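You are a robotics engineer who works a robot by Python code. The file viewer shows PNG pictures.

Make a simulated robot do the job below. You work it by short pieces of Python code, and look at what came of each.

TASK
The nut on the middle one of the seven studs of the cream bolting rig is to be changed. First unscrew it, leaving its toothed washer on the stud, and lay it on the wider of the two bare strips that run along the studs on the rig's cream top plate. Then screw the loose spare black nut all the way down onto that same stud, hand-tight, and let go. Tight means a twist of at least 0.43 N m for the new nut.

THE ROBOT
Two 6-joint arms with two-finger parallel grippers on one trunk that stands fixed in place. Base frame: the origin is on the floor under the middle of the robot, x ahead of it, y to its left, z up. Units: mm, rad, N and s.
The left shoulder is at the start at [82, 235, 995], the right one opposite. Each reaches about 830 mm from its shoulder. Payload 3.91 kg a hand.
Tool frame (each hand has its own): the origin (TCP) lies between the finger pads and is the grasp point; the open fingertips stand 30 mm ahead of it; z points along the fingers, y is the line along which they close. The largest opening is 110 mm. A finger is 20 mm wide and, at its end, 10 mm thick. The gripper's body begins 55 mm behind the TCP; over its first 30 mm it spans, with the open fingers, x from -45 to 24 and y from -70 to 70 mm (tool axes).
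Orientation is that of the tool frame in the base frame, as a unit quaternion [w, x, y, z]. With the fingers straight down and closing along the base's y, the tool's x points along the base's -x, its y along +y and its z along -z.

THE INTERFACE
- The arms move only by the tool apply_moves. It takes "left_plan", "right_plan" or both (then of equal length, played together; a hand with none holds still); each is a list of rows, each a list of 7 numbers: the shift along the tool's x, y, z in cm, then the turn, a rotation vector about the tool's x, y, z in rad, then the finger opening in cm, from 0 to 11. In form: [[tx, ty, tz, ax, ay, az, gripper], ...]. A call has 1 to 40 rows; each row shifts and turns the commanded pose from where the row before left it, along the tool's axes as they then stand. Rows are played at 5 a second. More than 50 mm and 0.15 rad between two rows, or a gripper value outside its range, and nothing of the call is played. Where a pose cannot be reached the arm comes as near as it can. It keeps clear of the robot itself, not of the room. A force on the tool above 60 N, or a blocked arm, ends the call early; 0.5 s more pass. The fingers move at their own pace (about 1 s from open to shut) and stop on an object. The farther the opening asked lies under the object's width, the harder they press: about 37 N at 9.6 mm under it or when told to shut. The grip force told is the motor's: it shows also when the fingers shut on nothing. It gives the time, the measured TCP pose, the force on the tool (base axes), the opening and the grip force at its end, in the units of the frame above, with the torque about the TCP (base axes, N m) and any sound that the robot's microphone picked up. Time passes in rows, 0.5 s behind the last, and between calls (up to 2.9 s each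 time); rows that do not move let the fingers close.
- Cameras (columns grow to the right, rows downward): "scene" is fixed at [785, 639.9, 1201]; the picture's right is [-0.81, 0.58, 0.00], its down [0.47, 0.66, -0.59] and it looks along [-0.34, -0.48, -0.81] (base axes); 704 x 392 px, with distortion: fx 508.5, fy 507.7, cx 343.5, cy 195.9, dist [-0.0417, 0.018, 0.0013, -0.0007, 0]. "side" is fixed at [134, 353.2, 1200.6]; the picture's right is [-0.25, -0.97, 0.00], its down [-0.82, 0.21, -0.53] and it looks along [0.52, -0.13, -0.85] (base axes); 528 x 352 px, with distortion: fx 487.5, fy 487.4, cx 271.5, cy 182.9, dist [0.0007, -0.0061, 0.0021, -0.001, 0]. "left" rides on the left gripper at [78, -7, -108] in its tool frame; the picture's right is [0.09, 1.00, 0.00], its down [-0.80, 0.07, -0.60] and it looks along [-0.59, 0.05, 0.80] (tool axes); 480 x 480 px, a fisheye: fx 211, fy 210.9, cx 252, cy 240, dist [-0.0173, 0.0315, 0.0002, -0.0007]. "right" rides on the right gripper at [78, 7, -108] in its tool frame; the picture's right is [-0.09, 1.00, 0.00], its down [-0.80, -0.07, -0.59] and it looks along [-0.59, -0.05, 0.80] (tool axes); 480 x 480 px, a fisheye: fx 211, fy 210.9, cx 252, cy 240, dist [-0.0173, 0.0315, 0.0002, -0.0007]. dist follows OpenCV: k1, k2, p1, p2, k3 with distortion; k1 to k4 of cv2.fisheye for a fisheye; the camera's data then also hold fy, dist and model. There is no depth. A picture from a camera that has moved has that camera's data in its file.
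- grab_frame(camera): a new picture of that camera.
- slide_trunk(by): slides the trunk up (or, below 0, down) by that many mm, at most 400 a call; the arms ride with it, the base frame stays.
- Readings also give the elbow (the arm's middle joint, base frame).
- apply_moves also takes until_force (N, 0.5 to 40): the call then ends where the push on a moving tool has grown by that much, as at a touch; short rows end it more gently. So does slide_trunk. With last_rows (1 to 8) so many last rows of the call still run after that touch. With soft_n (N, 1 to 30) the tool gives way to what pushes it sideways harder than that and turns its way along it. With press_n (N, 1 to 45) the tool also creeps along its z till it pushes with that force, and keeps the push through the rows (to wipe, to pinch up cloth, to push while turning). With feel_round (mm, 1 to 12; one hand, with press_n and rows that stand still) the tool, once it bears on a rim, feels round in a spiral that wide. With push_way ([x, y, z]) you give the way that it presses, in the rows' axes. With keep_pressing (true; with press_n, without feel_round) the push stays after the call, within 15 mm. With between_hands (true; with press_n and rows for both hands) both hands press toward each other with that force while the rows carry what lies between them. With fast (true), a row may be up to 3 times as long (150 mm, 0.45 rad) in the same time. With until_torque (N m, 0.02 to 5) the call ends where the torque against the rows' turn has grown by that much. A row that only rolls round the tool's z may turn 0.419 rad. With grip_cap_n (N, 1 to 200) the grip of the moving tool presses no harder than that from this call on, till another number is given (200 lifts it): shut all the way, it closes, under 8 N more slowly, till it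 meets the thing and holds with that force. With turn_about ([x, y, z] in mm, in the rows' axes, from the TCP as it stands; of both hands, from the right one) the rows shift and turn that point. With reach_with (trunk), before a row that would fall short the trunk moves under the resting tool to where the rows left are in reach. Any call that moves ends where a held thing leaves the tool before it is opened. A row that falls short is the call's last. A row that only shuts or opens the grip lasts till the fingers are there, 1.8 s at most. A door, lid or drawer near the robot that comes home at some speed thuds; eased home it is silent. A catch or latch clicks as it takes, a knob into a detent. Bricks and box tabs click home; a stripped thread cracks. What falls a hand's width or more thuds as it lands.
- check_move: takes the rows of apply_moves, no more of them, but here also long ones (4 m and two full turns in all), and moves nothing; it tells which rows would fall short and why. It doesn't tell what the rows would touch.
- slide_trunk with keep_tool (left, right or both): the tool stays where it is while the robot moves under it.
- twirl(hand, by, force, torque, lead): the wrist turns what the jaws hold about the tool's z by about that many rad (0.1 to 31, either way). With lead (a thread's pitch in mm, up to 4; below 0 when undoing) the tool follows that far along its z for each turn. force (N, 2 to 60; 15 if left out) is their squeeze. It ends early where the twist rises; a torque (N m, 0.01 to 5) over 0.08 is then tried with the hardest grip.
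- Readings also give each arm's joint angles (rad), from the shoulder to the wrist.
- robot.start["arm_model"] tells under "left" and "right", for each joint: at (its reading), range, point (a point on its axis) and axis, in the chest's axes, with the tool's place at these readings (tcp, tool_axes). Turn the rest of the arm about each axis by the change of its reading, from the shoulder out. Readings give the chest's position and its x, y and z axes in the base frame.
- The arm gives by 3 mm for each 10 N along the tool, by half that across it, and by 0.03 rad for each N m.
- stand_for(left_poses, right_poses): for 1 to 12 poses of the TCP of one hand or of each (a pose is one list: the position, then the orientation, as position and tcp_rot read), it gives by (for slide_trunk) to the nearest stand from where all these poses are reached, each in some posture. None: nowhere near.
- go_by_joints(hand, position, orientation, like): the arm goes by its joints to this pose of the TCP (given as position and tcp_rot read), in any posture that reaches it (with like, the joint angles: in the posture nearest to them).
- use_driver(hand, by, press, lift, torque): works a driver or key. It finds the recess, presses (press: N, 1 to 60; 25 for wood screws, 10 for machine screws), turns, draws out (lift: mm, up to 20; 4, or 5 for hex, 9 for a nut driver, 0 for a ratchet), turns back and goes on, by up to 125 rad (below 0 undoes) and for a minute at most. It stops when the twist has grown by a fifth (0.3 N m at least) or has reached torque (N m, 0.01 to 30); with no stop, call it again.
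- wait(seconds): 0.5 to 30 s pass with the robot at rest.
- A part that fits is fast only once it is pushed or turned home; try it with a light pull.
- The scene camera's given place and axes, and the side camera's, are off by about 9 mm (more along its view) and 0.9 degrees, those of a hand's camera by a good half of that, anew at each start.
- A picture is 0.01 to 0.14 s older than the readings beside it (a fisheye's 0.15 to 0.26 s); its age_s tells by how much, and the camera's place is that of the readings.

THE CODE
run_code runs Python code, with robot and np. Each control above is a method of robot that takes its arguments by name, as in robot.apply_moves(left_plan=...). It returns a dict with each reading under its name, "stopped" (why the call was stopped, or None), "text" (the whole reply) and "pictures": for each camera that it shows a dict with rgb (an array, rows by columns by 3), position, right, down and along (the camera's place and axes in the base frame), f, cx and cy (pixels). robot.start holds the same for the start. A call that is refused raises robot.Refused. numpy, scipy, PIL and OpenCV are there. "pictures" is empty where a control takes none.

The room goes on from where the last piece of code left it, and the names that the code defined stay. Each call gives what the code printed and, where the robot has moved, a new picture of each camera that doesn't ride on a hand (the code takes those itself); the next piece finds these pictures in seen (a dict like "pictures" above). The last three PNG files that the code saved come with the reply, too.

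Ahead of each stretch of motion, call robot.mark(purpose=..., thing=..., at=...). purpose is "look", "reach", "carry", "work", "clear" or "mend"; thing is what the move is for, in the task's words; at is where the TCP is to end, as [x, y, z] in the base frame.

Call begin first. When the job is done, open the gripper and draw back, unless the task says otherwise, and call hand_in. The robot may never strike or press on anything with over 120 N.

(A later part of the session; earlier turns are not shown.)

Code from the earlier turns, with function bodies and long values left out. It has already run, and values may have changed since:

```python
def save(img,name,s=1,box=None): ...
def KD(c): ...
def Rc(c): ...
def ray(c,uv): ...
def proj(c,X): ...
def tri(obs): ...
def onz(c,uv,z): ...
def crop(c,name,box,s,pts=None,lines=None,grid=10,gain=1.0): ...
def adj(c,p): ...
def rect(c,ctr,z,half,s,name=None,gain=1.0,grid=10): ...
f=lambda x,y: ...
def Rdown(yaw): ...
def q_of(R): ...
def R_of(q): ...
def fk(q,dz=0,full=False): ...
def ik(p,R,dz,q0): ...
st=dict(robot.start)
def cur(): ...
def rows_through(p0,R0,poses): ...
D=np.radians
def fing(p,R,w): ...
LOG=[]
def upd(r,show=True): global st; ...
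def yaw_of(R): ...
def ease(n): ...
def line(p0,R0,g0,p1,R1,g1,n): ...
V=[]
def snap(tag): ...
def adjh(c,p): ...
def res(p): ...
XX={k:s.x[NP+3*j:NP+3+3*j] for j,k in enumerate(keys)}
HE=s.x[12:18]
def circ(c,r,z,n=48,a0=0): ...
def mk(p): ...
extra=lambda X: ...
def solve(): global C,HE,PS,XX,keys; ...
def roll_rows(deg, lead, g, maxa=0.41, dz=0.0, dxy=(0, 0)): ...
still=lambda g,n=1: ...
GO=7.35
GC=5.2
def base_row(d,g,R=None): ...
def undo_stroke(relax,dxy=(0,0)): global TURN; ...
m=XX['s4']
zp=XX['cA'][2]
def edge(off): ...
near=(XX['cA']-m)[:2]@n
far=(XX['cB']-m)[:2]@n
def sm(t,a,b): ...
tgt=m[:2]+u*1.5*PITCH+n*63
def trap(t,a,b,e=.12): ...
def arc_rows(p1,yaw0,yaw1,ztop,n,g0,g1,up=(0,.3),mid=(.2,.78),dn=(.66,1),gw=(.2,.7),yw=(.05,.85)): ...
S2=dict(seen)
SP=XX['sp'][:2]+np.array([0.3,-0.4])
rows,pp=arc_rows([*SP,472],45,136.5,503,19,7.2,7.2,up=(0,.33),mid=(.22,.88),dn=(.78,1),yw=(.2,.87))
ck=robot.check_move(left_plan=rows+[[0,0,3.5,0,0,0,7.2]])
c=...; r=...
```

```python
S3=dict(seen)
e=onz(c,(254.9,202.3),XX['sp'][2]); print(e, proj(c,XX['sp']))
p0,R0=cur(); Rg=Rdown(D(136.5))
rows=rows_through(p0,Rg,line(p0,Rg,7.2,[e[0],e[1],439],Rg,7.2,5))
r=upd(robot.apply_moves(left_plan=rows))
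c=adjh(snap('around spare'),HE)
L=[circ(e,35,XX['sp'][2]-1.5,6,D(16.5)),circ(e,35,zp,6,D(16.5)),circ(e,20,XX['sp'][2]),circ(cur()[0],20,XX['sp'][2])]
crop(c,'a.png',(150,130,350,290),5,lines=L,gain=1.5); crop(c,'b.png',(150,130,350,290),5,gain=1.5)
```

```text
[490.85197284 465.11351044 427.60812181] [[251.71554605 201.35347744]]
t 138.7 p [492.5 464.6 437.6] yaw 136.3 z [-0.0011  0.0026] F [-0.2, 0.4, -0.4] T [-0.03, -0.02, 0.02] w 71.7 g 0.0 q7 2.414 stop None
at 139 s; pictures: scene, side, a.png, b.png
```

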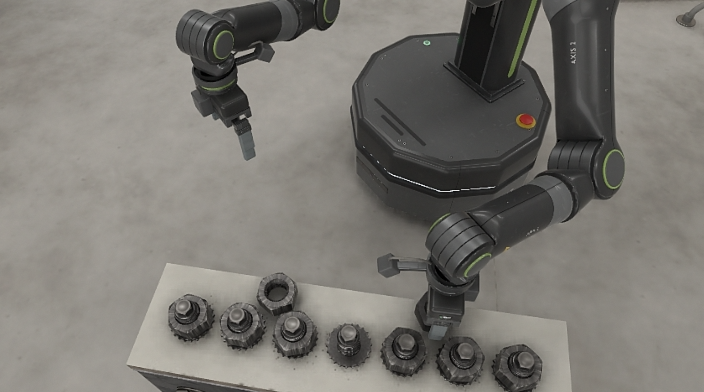

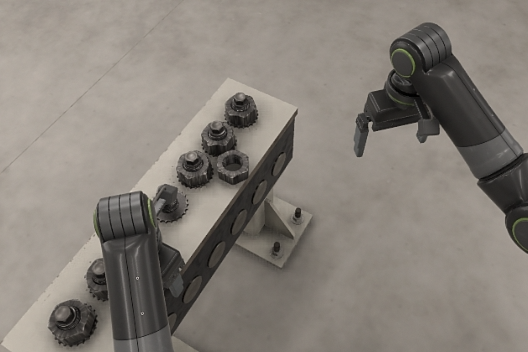

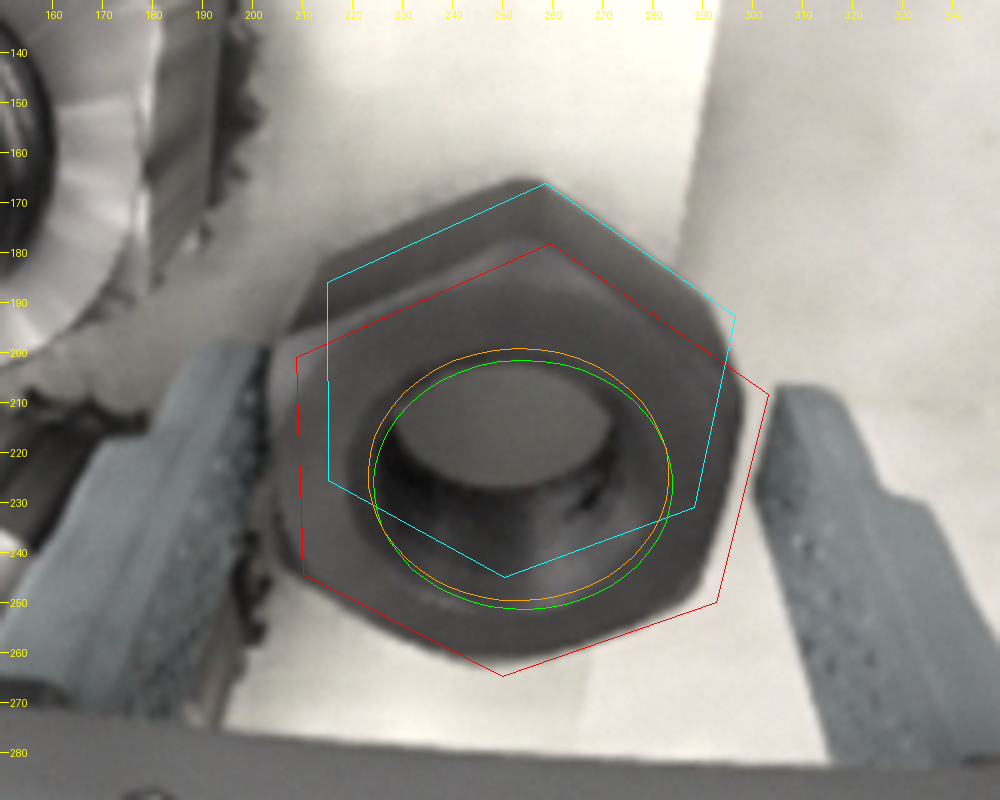

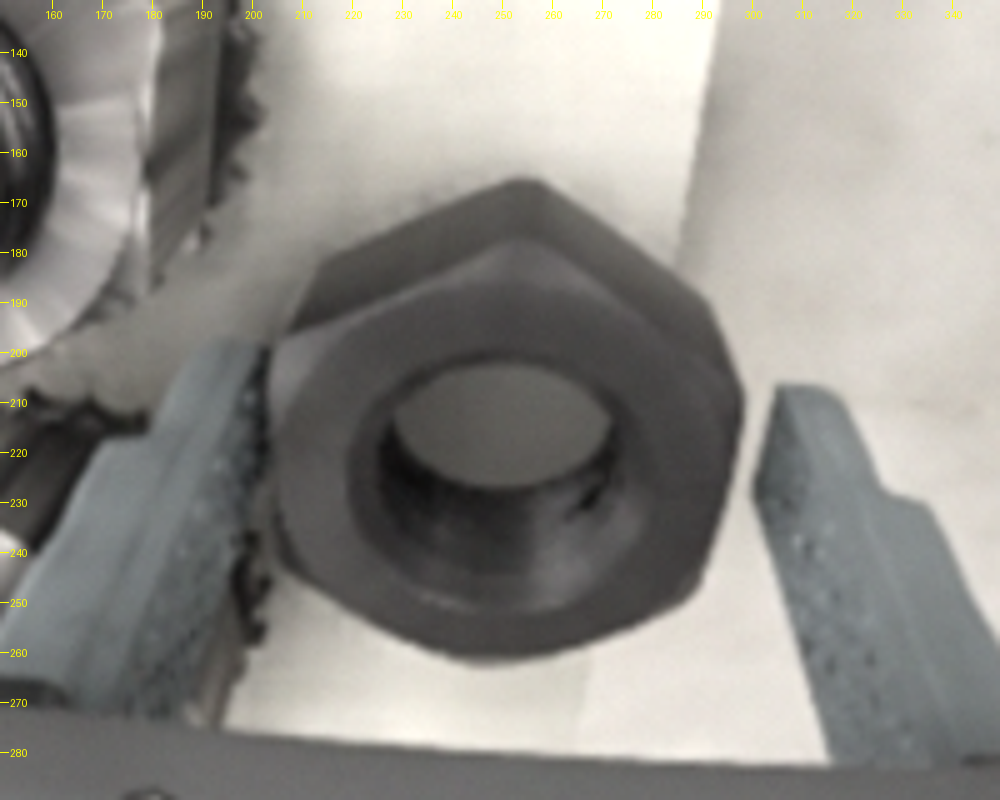

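```python
GC=5.0
r=upd(robot.apply_moves(left_plan=[[-.04,-.22,0,0,0,0,7.0]]+still(GC)))
c=adjh(snap('spare gripped'),HE); crop(c,'a.png',(150,130,350,290),5,gain=1.5)
ZG=cur()[0][2]
if abs(st['left_width']-59.8)<2 and st['left_finger_force']>25:
    robot.mark(purpose='carry',thing='spare black nut onto the middle stud',at=[636,424,482])
    AX=np.array([636.1,424.1])
    rows,pp=arc_rows([*AX,505],136.5,162,517,17,GC,GC,up=(0,.42),mid=(.33,.92),dn=(.8,1),yw=(.33,.9))
    print(pp.round(0)); print(np.abs(np.array(rows)).max(0))
    r=upd(robot.apply_moves(left_plan=rows+still(GC,2))); print(r.get('left_mean force'))
    c=adjh(snap('spare over stud'),HE)
    L=[circ(m,35,zp+5),circ(m,12,m[2]),circ(m,17,zp+5)]
    crop(c,'b.png',(150,110,350,290),5,gain=1.5,lines=L,pts=[XX[k] for k in('d1','d2','d3')]); crop(c,'c.png',(150,110,350,290),5,gain=1.5)
```

```text
t 139.8 p [492.7 465.4 438. ] yaw 136.2 z [0.0022 0.0056] F [1.1, 2.1, 1.9] T [-0.05, -0.01, 0.01] w 59.9 g 37.0 q7 2.41 stop None
[[493. 465. 442.]
 [493. 465. 453.]
 [493. 465. 468.]
 [493. 465. 485.]
 [493. 465. 500.]
 [493. 465. 512.]
 [500. 463. 517.]
 [513. 459. 517.]
 [531. 454. 517.]
 [551. 449. 517.]
 [572. 442. 517.]
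 [593. 436. 517.]
 [612. 431. 517.]
 [626. 427. 517.]
 [634. 425. 513.]
 [636. 424. 508.]
 [636. 424. 505.]]
[2.13637216 0.68880984 1.64817396 0.         0.         0.05219286 5.        ]
t 143.9 p [634.9 423.6 503.1] yaw 161.8 z [0.0026 0.0036] F [-0.5, -0.5, -4.5] T [0.0, 0.02, 0.0] w 59.9 g 37.1 q7 2.728 stop None
[-0.04, -0.15, -4.64]
at 144 s; pictures: scene, side, a.png, b.png, c.png
```

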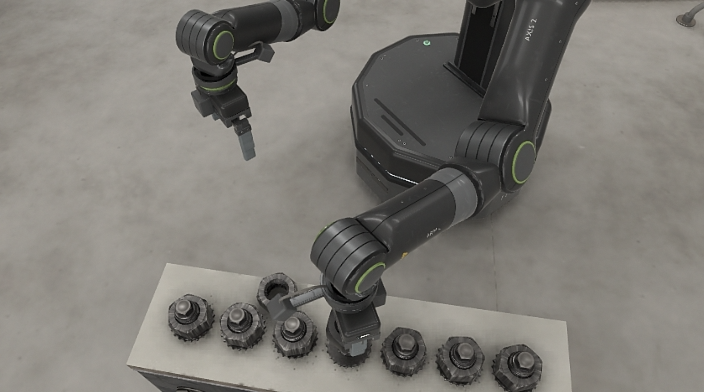

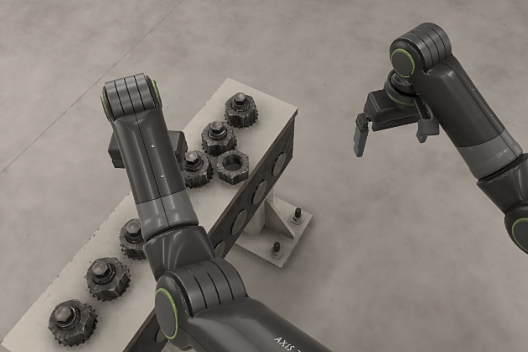

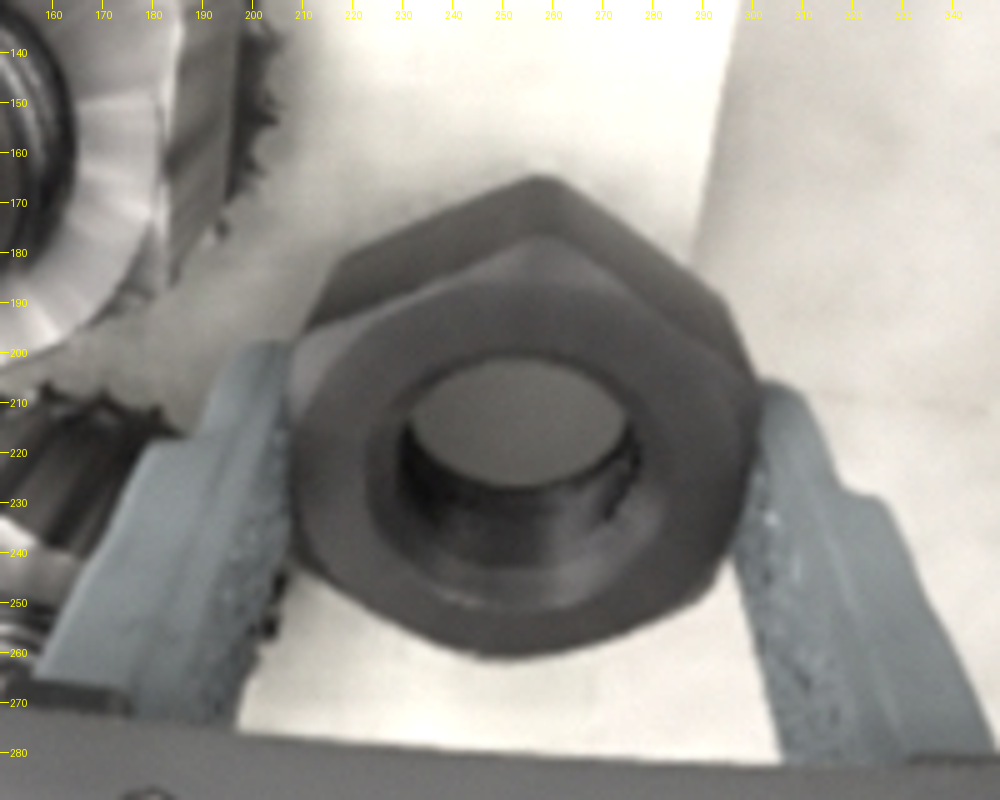

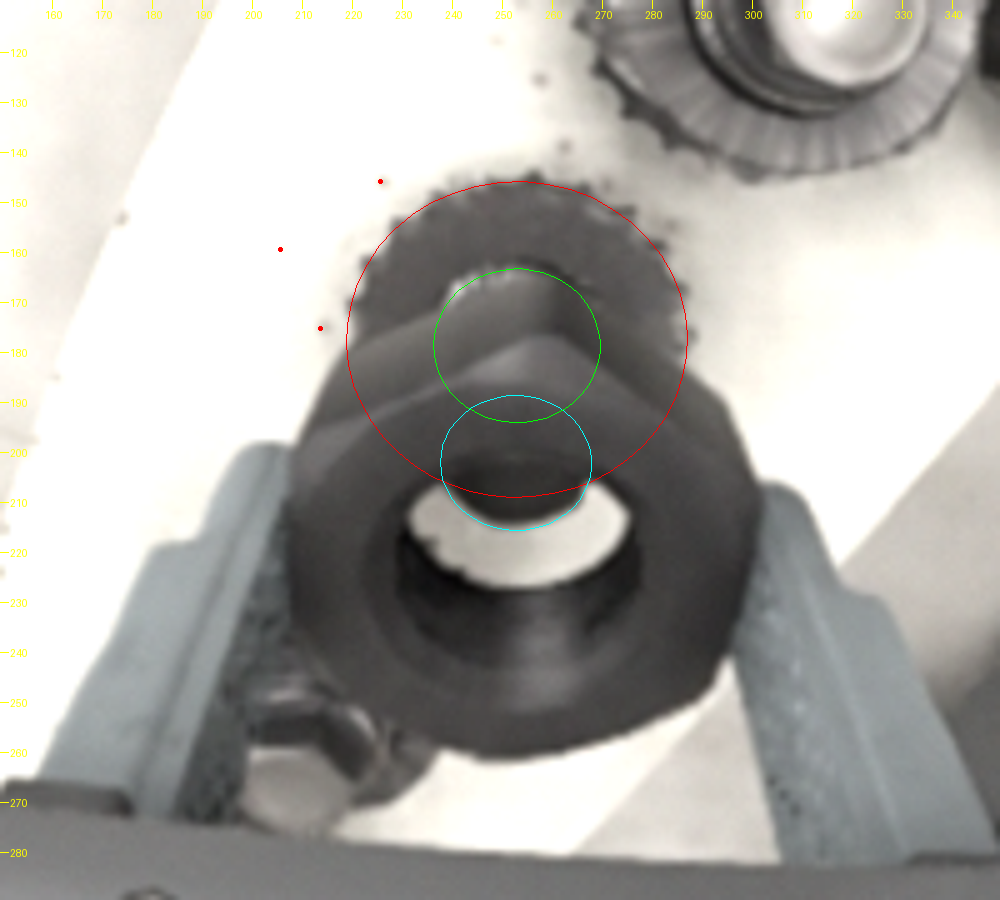

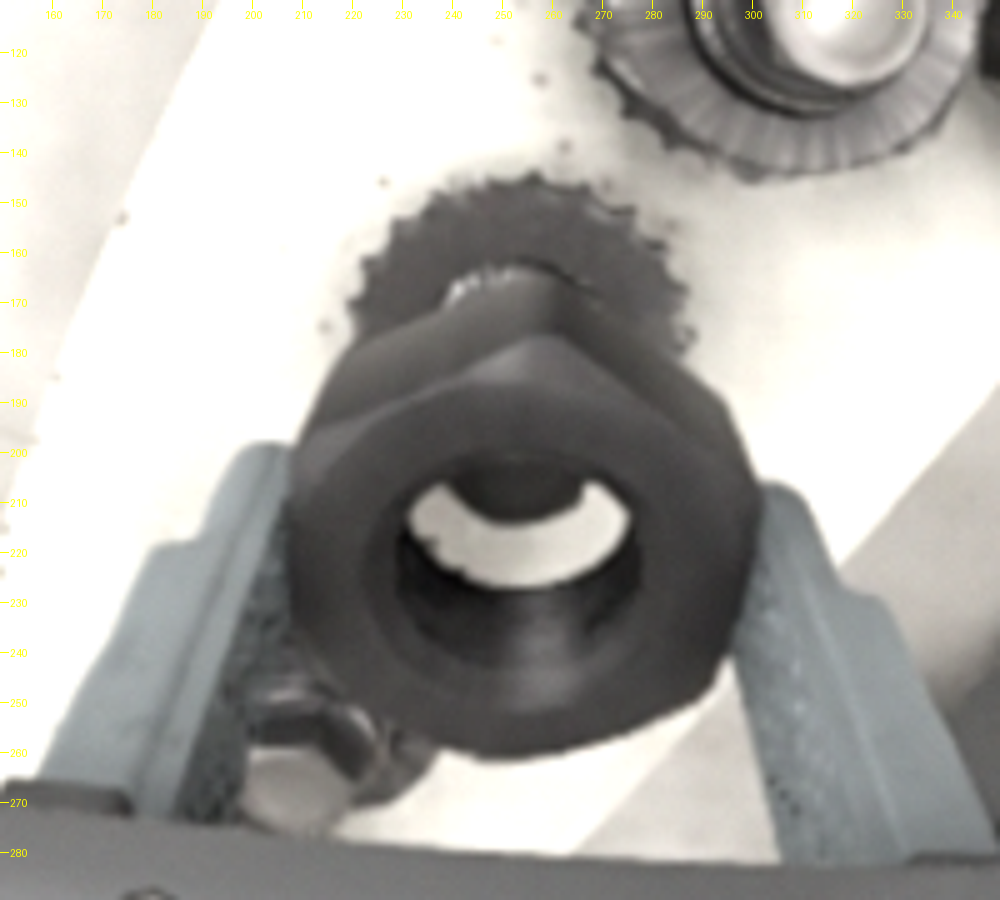

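```python
rows=[base_row([0.9,0.4,-3],GC,Rdown(D(162)))]+[[0,0,.3,0,0,0,GC]]*4+[[0,0,.15,0,0,0,GC]]*8
r=upd(robot.apply_moves(left_plan=rows,until_force=7.0)); print(r['text'])
c=adjh(snap('on thread'),HE); crop(c,'a.png',(150,130,350,290),5,gain=1.5)
```

```text
t 146.7 p [634.8 424.2 483.6] yaw 161.7 z [0.0026 0.0036] F [1.3, -1.5, -1.7] T [-0.11, 0.06, -0.03] w 59.9 g 37.6 q7 2.712 stop stopped in row 12 (left hand): the force on the tool changed by as much as was asked; the commanded pose now lies on the row's line, as far along as the tool got
time_s: 146.7
left_position: [634.8, 424.2, 483.6]
left_tcp_rot: [-0.002, 0.987, -0.159, 0.001]
left_wrist_force: [1.3, -1.5, -1.7]
left_wrist_torque: [-0.11, 0.06, -0.03]
left_width: 59.9
left_finger_force: 37.6
left_joint angles: [0.801, 0.534, 0.0, 0.958, 0.45, -1.803, 2.712]
left_elbow: [348.5, 384.6, 625.6]
right_position: [598.0, 14.0, 526.1]
right_tcp_rot: [-0.001, 0.001, 1.0, -0.001]
right_wrist_force: [0.5, 0.1, 0.2]
right_wrist_torque: [-0.01, 0.03, 0.02]
right_width: 110.2
right_finger_force: 0.0
right_joint angles: [0.939, -0.305, 0.0, 1.1, -0.103, -1.998, 0.4]
right_elbow: [346.0, -94.2, 619.2]
left joints allow a turn about the tool's z of: [5.585, -0.175]
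trunk travel left (down, up): [-306.0, 634.0]
chest position: [3.8, 1.1, 809.9]
chest axes: [[1.0, -0.0002, -0.0054], [0.0002, 1.0, -0.002], [0.0054, 0.002, 1.0]]
stopped in row 12 (left hand): the force on the tool changed by as much as was asked; the commanded pose now lies on the row's line, as far along as the tool got
at 147 s; pictures: scene, side, a.png
```

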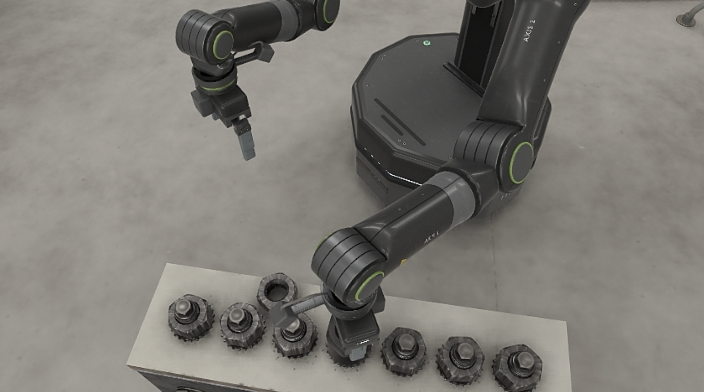

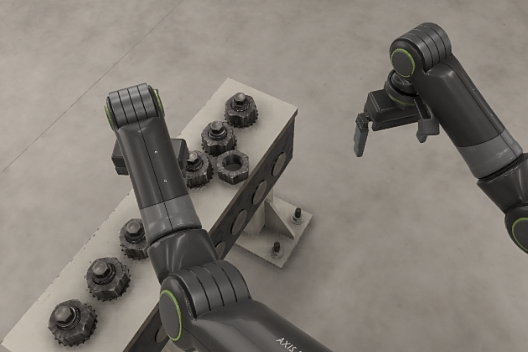

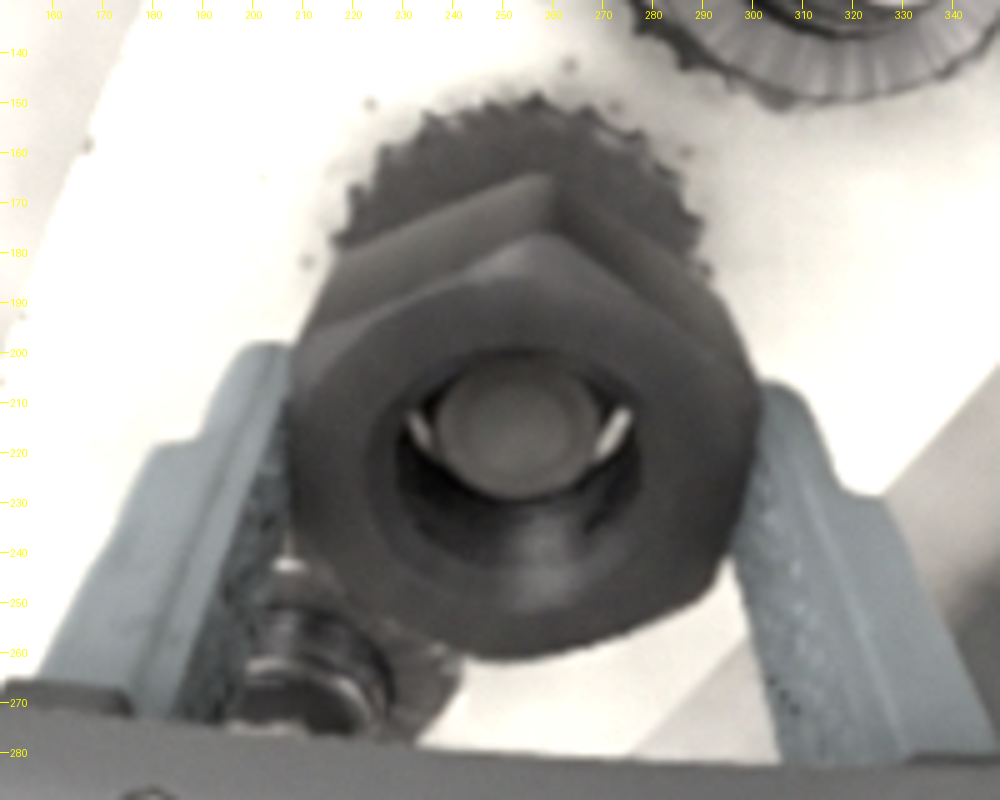

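```python
robot.mark(purpose='work',thing='screw the spare black nut down the middle stud',at=[636,424,444])
LEAD=4.0
rows=[base_row([0.5,-0.2,-1.5],GC,Rdown(D(162)))]+roll_rows(-300,LEAD,GC,maxa=0.32)+still(GC,2)
r=upd(robot.apply_moves(left_plan=rows,until_torque=0.35)); print(r['text']); ON=300
c=adjh(snap('on300'),HE); crop(c,'a.png',(150,130,350,290),5,gain=1.5)
```

```text
t 151.0 p [635.4 423.3 481. ] yaw -137.9 z [-0.0037 -0.0014] F [-1.8, 1.6, 0.2] T [-0.27, 0.14, 0.01] w 59.8 g 36.9 q7 -2.524 stop None
time_s: 151.0
left_position: [635.4, 423.3, 481.0]
left_tcp_rot: [0.0, 0.933, 0.359, -0.002]
left_wrist_force: [-1.8, 1.6, 0.2]
left_mean force: [-0.12, 1.73, 0.73]
left_wrist_torque: [-0.27, 0.14, 0.01]
left_width: 59.8
left_finger_force: 36.9
left_joint angles: [0.806, 0.529, 0.0, 0.939, 0.447, -1.794, -2.524]
left_elbow: [349.1, 380.3, 629.0]
right_position: [597.7, 14.1, 526.2]
right_tcp_rot: [-0.001, 0.001, 1.0, -0.001]
right_wrist_force: [0.1, -0.4, -0.7]
right_mean force: [0.04, -0.09, -0.33]
right_wrist_torque: [-0.01, 0.0, 0.02]
right_width: 110.2
right_finger_force: 0.0
right_joint angles: [0.939, -0.305, 0.0, 1.1, -0.103, -1.998, 0.4]
right_elbow: [346.0, -94.2, 619.2]
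left joints allow a turn about the tool's z of: [0.349, -5.411]
trunk travel left (down, up): [-306.0, 634.0]
chest position: [4.1, 1.8, 809.8]
chest axes: [[1.0, 0.0002, -0.0049], [-0.0002, 1.0, -0.002], [0.0049, 0.002, 1.0]]
at 151 s; pictures: scene, side, a.png
```

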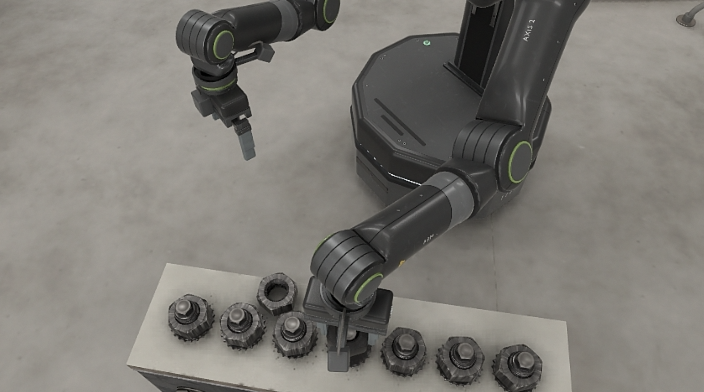

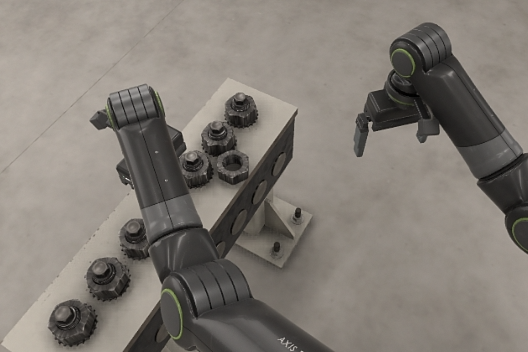

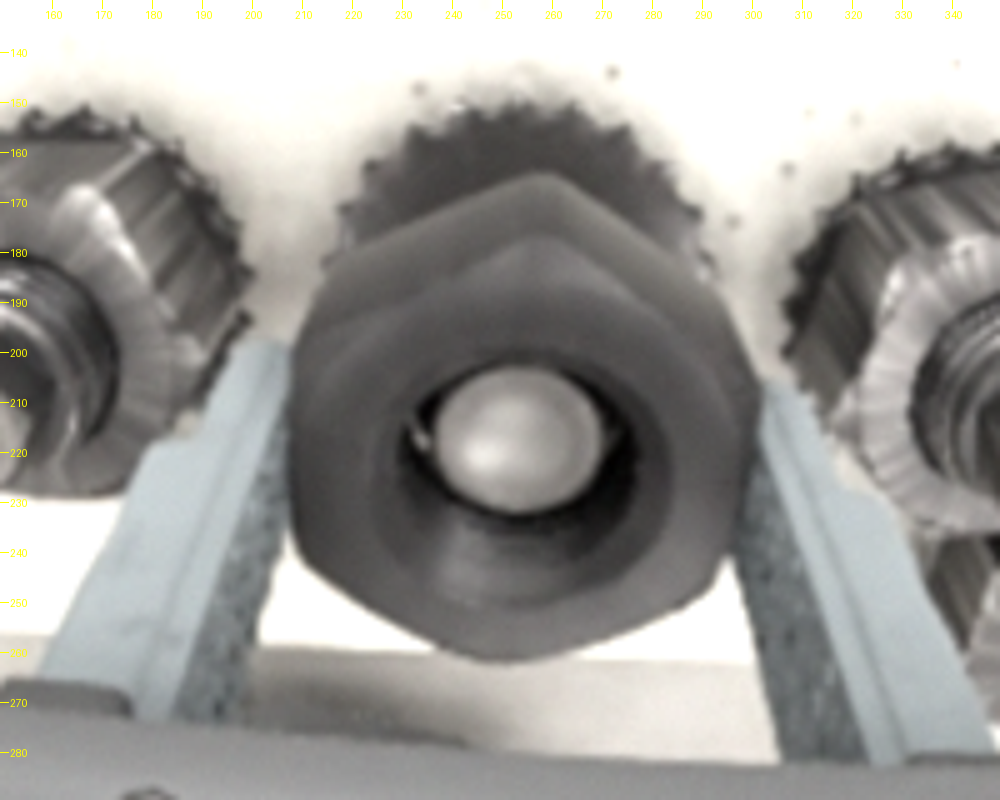

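```python
r=upd(robot.apply_moves(left_plan=[[0,0,-.22,0,0,0,GC]]*2+still(GC,3))); fz=r['left_mean force'][2]; print(r['left_mean force'])
GC=5.2
def do_stroke(dz,dxy=(0,0),tq=0.3,maxa=0.41):
    global ON
    r=upd(robot.apply_moves(left_plan=still(GO)+roll_rows(300,0,GO,dz=dz,dxy=dxy),until_torque=0.4),False)
    if r['stopped']: print(r['text']); return None
    p0=r['left_position']
    r=upd(robot.apply_moves(left_plan=still(GC)),False); w=r['left_width']; f0=r['left_wrist_force']; p1=r['left_position']
    if abs(w-59.8)>1.5: print('width',w); return None
    r=upd(robot.apply_moves(left_plan=roll_rows(-300,LEAD,GC,maxa=maxa),until_torque=tq)); ON+=300
    print('  on',ON,'free',p0,'grip',p1,f0,[l for l in r['text'].split('\n') if 'sound' in l or 'heard' in l])
    return None if r['stopped'] else r['left_wrist_force'][2]
if fz<-6:
    for i in range(2):
        fz=do_stroke(-2.4 if i==0 else 0,(0.4,0.3) if i==0 else (0,0))
        if fz is None or abs(fz)>6: break
c=adjh(snap('on%d'%ON),HE); crop(c,'a.png',(150,130,350,290),5,gain=1.3)
```

```text
t 152.1 p [635.4 423.3 481. ] yaw -137.9 z [-0.0037 -0.0014] F [-2.6, -0.7, -8.3] T [-0.15, 0.08, 0.02] w 59.8 g 36.9 q7 -2.52 stop None
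[-2.51, -0.52, -7.17]
t 159.9 p [638.2 424.8 477.8] yaw -138.1 z [0.0012 0.0026] F [2.3, 2.4, 1.6] T [0.09, 0.26, 0.07] w 59.9 g 29.7 q7 -2.531 stop None
  on 600 free [637.9, 424.3, 480.1] grip [638.1, 423.2, 480.6] [-0.4, -0.5, 0.6] []
t 167.6 p [636.5 424.2 474.2] yaw -138.1 z [-0.0044  0.0004] F [0.9, 1.2, 0.9] T [-0.13, 0.2, 0.05] w 59.8 g 30.1 q7 -2.531 stop None
  on 900 free [636.7, 424.8, 478.5] grip [636.9, 424.6, 476.4] [-1.3, 0.1, 0.9] []
at 168 s; pictures: scene, side, a.png
```

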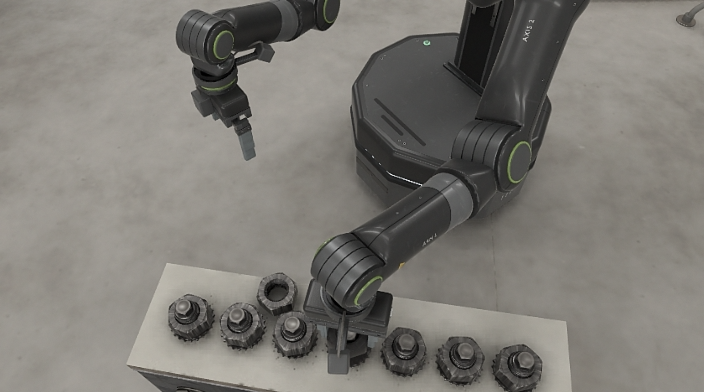

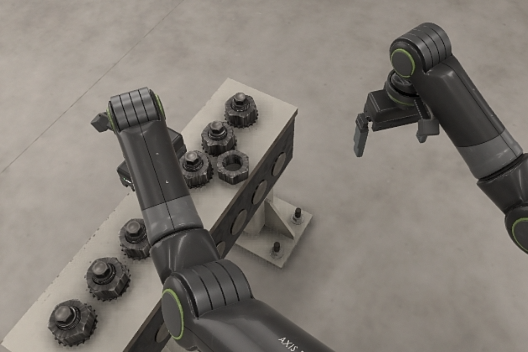

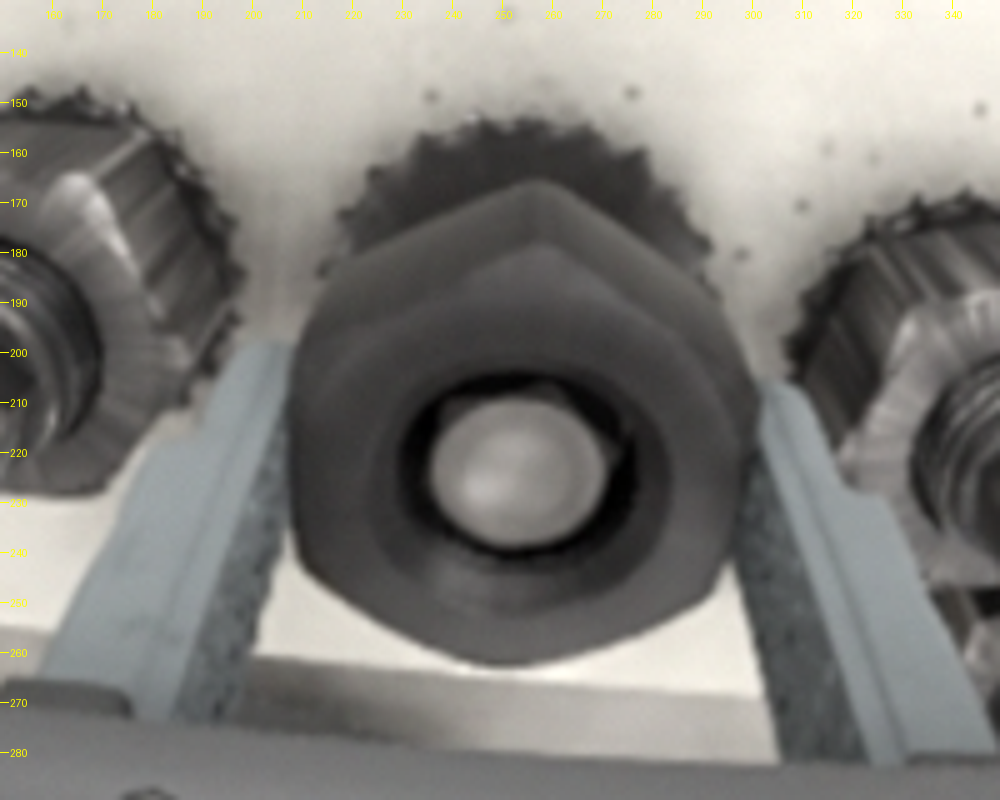

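```python
for i in range(5):
    fz=do_stroke(0.3)
    if fz is None or abs(fz)>6: break
c=adjh(snap('on%d'%ON),HE); crop(c,'a.png',(150,130,350,290),5,gain=1.3)
```

```text
t 175.4 p [636.  423.9 470.1] yaw -138.2 z [-0.0014  0.0037] F [-2.6, 2.2, 2.0] T [0.01, -0.03, 0.05] w 59.6 g 29.7 q7 -2.532 stop None
  on 1200 free [636.0, 423.4, 472.2] grip [636.2, 423.0, 472.2] [0.0, 0.4, -0.1] []
t 183.4 p [637.5 425.4 465.2] yaw -138.1 z [0.0019 0.0007] F [1.9, 2.1, 0.1] T [0.06, 0.1, 0.08] w 59.9 g 29.9 q7 -2.536 stop None
  on 1500 free [637.7, 424.8, 469.2] grip [637.0, 423.7, 468.8] [-1.0, -2.0, 0.4] []
t 191.6 p [638.  425.5 462.7] yaw -138.2 z [-0.0014  0.0037] F [0.2, 2.6, -0.2] T [-0.16, -0.22, 0.02] w 59.6 g 29.4 q7 -2.539 stop None
  on 1800 free [637.1, 425.6, 464.9] grip [638.8, 422.5, 465.1] [-0.4, -0.9, 0.4] []
t 199.3 p [637.4 423.5 458. ] yaw -138.1 z [0.0004 0.0044] F [0.7, 2.8, -0.6] T [-0.1, 0.11, 0.02] w 59.9 g 29.2 q7 -2.539 stop None
  on 2100 free [636.8, 423.4, 461.3] grip [636.6, 423.4, 460.8] [-0.8, -0.5, 0.5] []
t 207.0 p [635.7 424.6 453.3] yaw -138.2 z [0.0019 0.0007] F [-1.0, 4.0, -0.6] T [-0.13, -0.14, 0.09] w 59.7 g 29.6 q7 -2.545 stop None
  on 2400 free [637.0, 423.5, 458.0] grip [637.2, 423.0, 457.3] [-0.2, 0.3, -0.2] []
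at 207 s; pictures: scene, side, a.png
```

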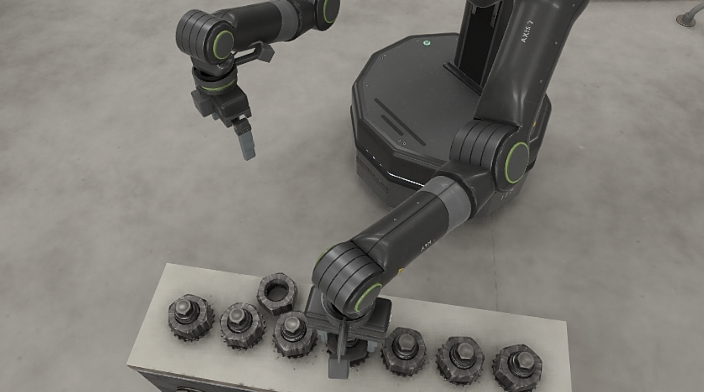

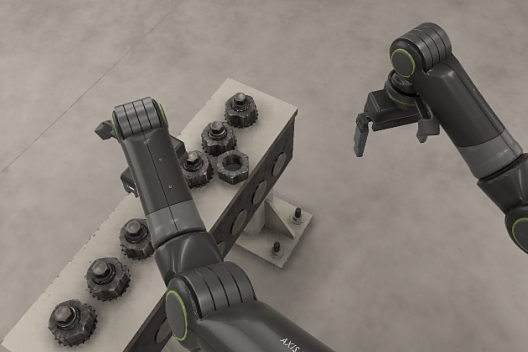

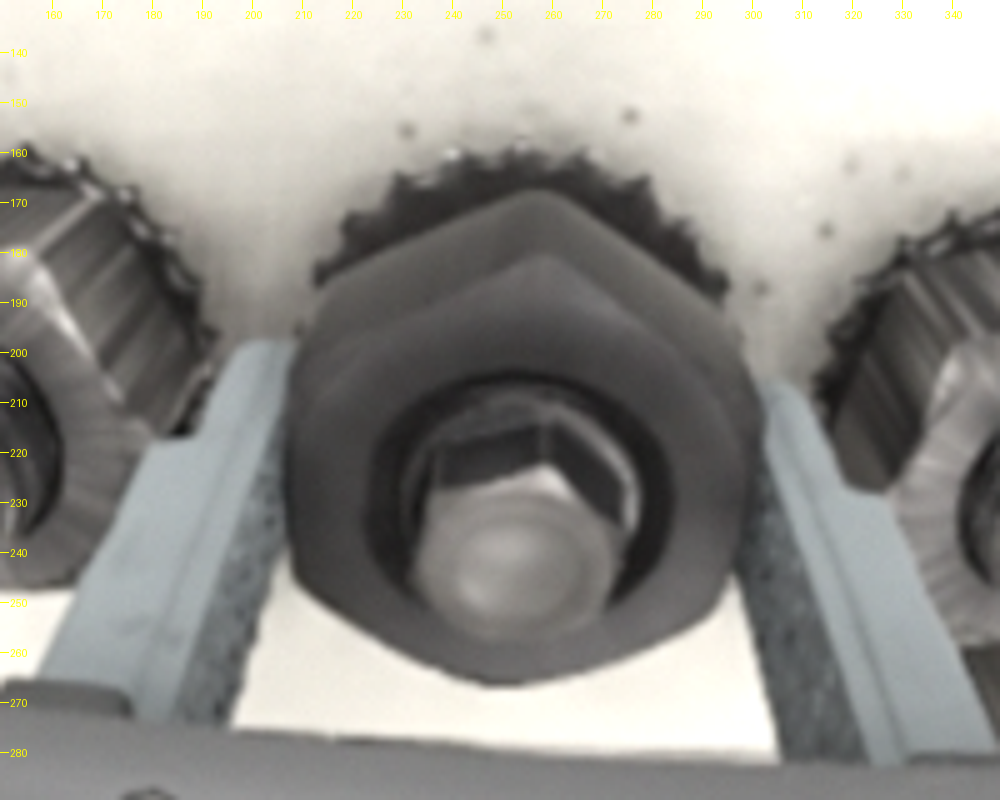

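```python
for i in range(3):
    dz=float(np.clip(485.5-4*ON/360-cur()[0][2]+0.6,-1,5.5))
    fz=do_stroke(dz,(0,0.6) if i==0 else (0,0)); print('   dz',dz)
    if fz is None or abs(fz)>6: break
c=adjh(snap('on%d'%ON),HE); crop(c,'a.png',(150,130,350,290),5,gain=1.3)
```

```text
t 214.9 p [636.1 424.6 456.6] yaw -138.4 z [-0.0037 -0.0014] F [-8.9, -2.2, 2.1] T [0.0, -0.13, 0.06] w 59.9 g 29.7 q7 -2.55 stop None
  on 2700 free [637.2, 424.1, 459.5] grip [635.7, 424.0, 459.9] [-1.0, -0.4, 0.5] []
   dz 5.5
t 223.5 p [637.6 425.3 451.4] yaw -138.2 z [0.0012 0.0026] F [-1.6, 0.4, 0.6] T [-0.03, 0.11, 0.04] w 59.8 g 30.3 q7 -2.548 stop None
  on 3000 free [635.8, 424.3, 456.6] grip [637.1, 424.9, 455.3] [-0.7, -0.8, 0.0] []
   dz -0.5000000000000228
t 232.0 p [636.3 423.9 450.7] yaw -138.3 z [-0.0014  0.0037] F [1.3, 2.9, 1.0] T [-0.02, -0.06, 0.04] w 59.8 g 29.4 q7 -2.55 stop None
  on 3300 free [636.4, 424.2, 451.5] grip [636.0, 423.7, 454.3] [0.1, -0.5, -0.9] []
   dz 1.3666666666667084
at 232 s; pictures: scene, side, a.png
```

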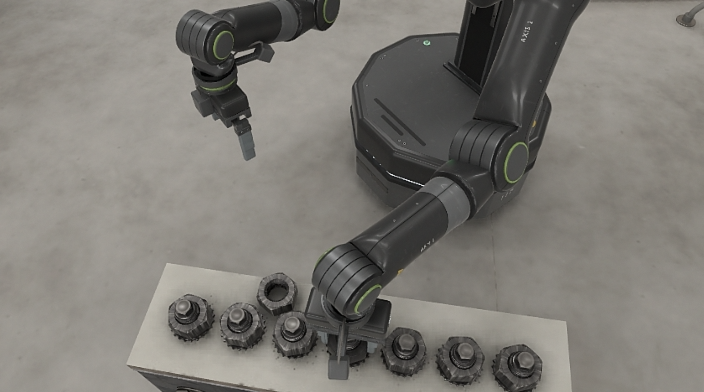

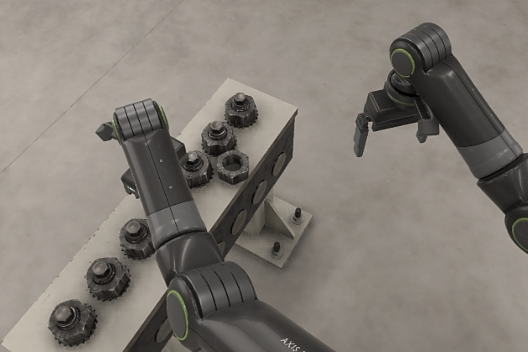

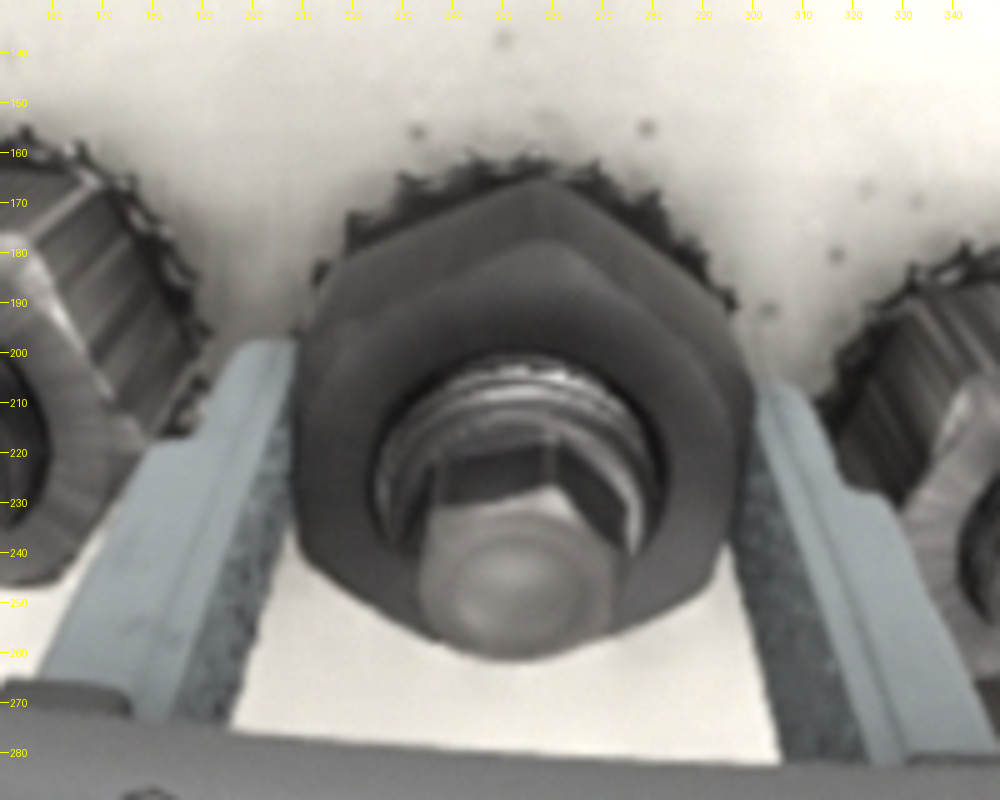

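```python
fz=do_stroke(0.3,maxa=0.36)
c=adjh(snap('on%d'%ON),HE); crop(c,'a.png',(150,130,350,290),5,gain=1.3)
if fz is not None:
    r=upd(robot.apply_moves(left_plan=still(GO)+roll_rows(300,0,GO,dz=0.4),until_torque=0.4))
    if not r['stopped']:
        GC=4.8
        r=upd(robot.apply_moves(left_plan=still(GC)))
        c=adjh(snap('last grip'),HE); crop(c,'b.png',(150,130,350,290),5,gain=1.3)
        crop(V[6],'c.png',(150,130,350,290),5,gain=1.3)
```

```text
t 240.5 p [636.6 424.8 447. ] yaw -126.4 z [0.0027 0.0036] F [1.7, 0.4, 1.2] T [-0.01, -0.06, -0.56] w 59.8 g 29.0 q7 -2.346 stop stopped in row 16 (left hand): the torque grew by the amount asked; the commanded pose is now the measured one
  on 3600 free [636.5, 423.7, 450.8] grip [636.6, 423.6, 451.0] [-0.5, -0.7, 0.5] []
at 241 s; pictures: scene, side, a.png
```

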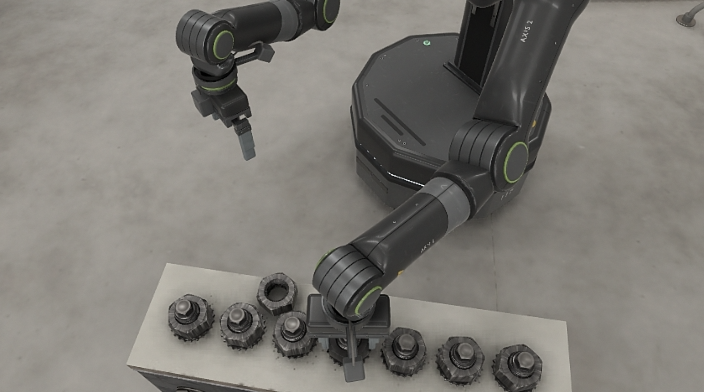

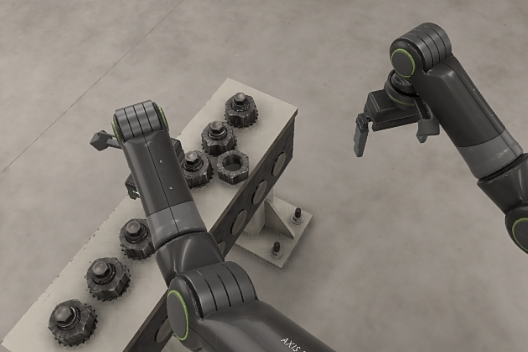

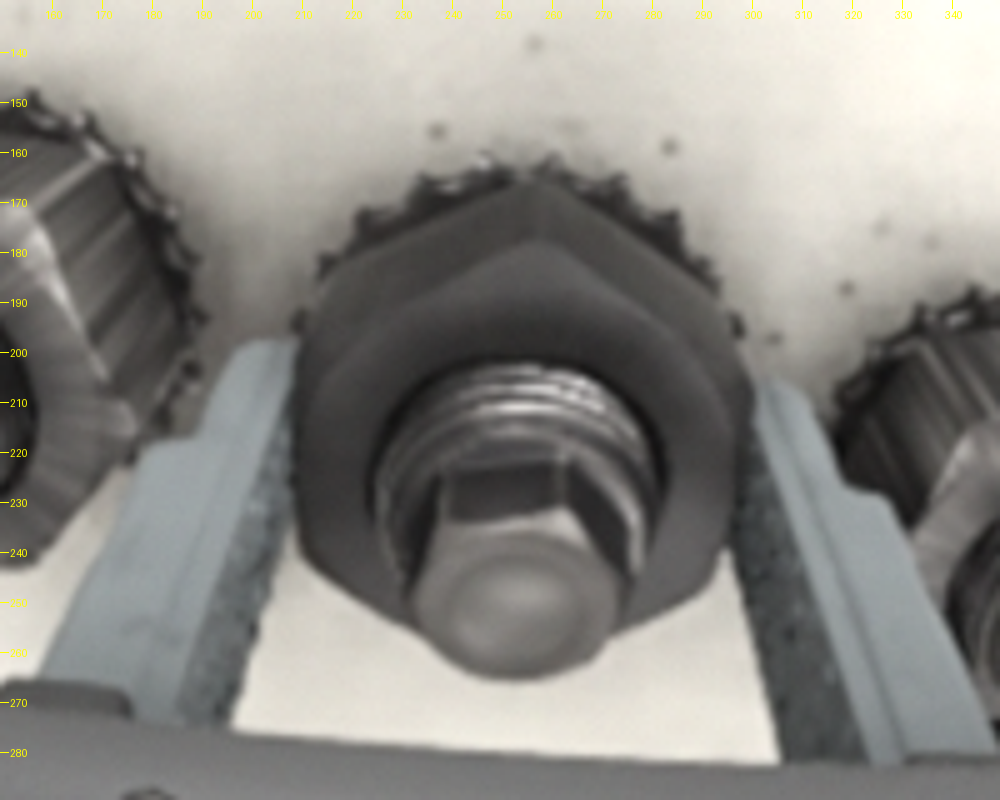

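```python
print(LOG[-1]['text'])
r=upd(robot.apply_moves(left_plan=[[0,0,0,0,0,0.016,GC]]*4+still(GC,2))); print(r['text'])
```

```text
time_s: 240.5
left_position: [636.6, 424.8, 447.0]
left_tcp_rot: [-0.001, 0.892, 0.451, 0.002]
left_wrist_force: [1.7, 0.4, 1.2]
left_wrist_torque: [-0.01, -0.06, -0.56]
left_width: 59.8
left_finger_force: 29.0
left_joint angles: [0.792, 0.506, 0.0, 0.857, 0.426, -1.696, -2.346]
left_elbow: [348.7, 375.0, 622.2]
right_position: [597.7, 14.0, 526.1]
right_tcp_rot: [-0.001, 0.001, 1.0, -0.001]
right_wrist_force: [-0.7, 0.3, -0.7]
right_wrist_torque: [-0.01, -0.02, 0.0]
right_width: 110.2
right_finger_force: 0.1
right_joint angles: [0.939, -0.305, 0.0, 1.1, -0.103, -1.997, 0.4]
right_elbow: [343.6, -95.7, 613.3]
left joints allow a turn about the tool's z of: [0.524, -5.236]
trunk travel left (down, up): [-305.0, 635.0]
chest position: [3.6, 1.1, 809.4]
chest axes: [[1.0, -0.0002, -0.005], [0.0002, 1.0, -0.0018], [0.005, 0.0018, 1.0]]
stopped in row 16 (left hand): the torque grew by the amount asked; the commanded pose is now the measured one
t 241.9 p [636.6 424.8 447. ] yaw -127.8 z [0. 0.] F [1.0, -0.1, 1.1] T [0.05, -0.01, 0.61] w 59.8 g 28.9 q7 -2.372 stop None
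time_s: 241.9
left_position: [636.6, 424.8, 447.0]
left_tcp_rot: [0.0, 0.898, 0.44, 0.0]
left_wrist_force: [1.0, -0.1, 1.1]
left_mean force: [1.18, -1.17, 0.98]
left_wrist_torque: [0.05, -0.01, 0.61]
left_width: 59.8
left_finger_force: 28.9
left_joint angles: [0.794, 0.506, 0.0, 0.855, 0.428, -1.696, -2.372]
left_elbow: [348.7, 375.0, 622.2]
right_position: [597.8, 13.8, 526.2]
right_tcp_rot: [-0.001, 0.001, 1.0, -0.001]
right_wrist_force: [-0.1, -0.3, 0.6]
right_mean force: [-0.17, 0.5, -0.08]
right_wrist_torque: [0.0, 0.0, 0.02]
right_width: 110.2
right_finger_force: 0.0
right_joint angles: [0.939, -0.305, 0.0, 1.1, -0.103, -1.998, 0.4]
right_elbow: [343.6, -95.7, 613.3]
left joints allow a turn about the tool's z of: [0.524, -5.411]
trunk travel left (down, up): [-305.0, 635.0]
chest position: [3.6, 1.0, 809.4]
chest axes: [[1.0, -0.0001, -0.005], [0.0001, 1.0, -0.0017], [0.005, 0.0017, 1.0]]
at 242 s; pictures: scene, side
```

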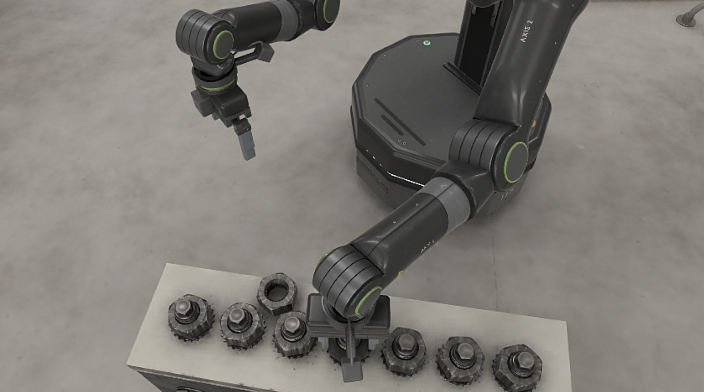

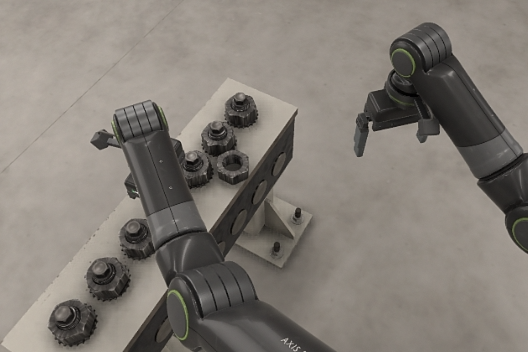

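```python
r=upd(robot.apply_moves(left_plan=[[0,0,0,0,0,0.009,GC]]*2+still(GC,2))); print(r['text'])
c=adjh(snap('tight'),HE); crop(c,'a.png',(150,130,350,290),5,gain=1.3)
print(robot.check_move(left_plan=[[0,0,-10,0,0,0,7]])['text'])
```

```text
t 242.8 p [636.6 424.8 447. ] yaw -128.8 z [ 0.0009 -0.0018] F [3.3, 0.0, 0.8] T [-0.18, -0.3, 0.66] w 59.8 g 29.2 q7 -2.389 stop None
time_s: 242.8
left_position: [636.6, 424.8, 447.0]
left_tcp_rot: [0.001, 0.902, 0.432, 0.0]
left_wrist_force: [3.3, 0.0, 0.8]
left_mean force: [3.72, 0.61, 0.78]
left_wrist_torque: [-0.18, -0.3, 0.66]
left_width: 59.8
left_finger_force: 29.2
left_joint angles: [0.792, 0.506, 0.0, 0.859, 0.428, -1.698, -2.389]
left_elbow: [348.3, 372.7, 621.0]
right_position: [597.8, 14.1, 526.1]
right_tcp_rot: [-0.001, 0.001, 1.0, -0.001]
right_wrist_force: [0.0, -0.1, 0.2]
right_mean force: [0.04, 0.08, -0.33]
right_wrist_torque: [-0.02, 0.0, 0.03]
right_width: 110.2
right_finger_force: 0.1
right_joint angles: [0.939, -0.305, 0.0, 1.1, -0.103, -1.998, 0.4]
right_elbow: [343.6, -95.7, 613.3]
left joints allow a turn about the tool's z of: [0.524, -5.411]
trunk travel left (down, up): [-305.0, 635.0]
chest position: [3.9, 1.1, 809.4]
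chest axes: [[1.0, -0.0001, -0.0053], [0.0, 1.0, -0.0019], [0.0053, 0.0019, 1.0]]
every row is in reach
at 243 s; pictures: scene, side, a.png
```

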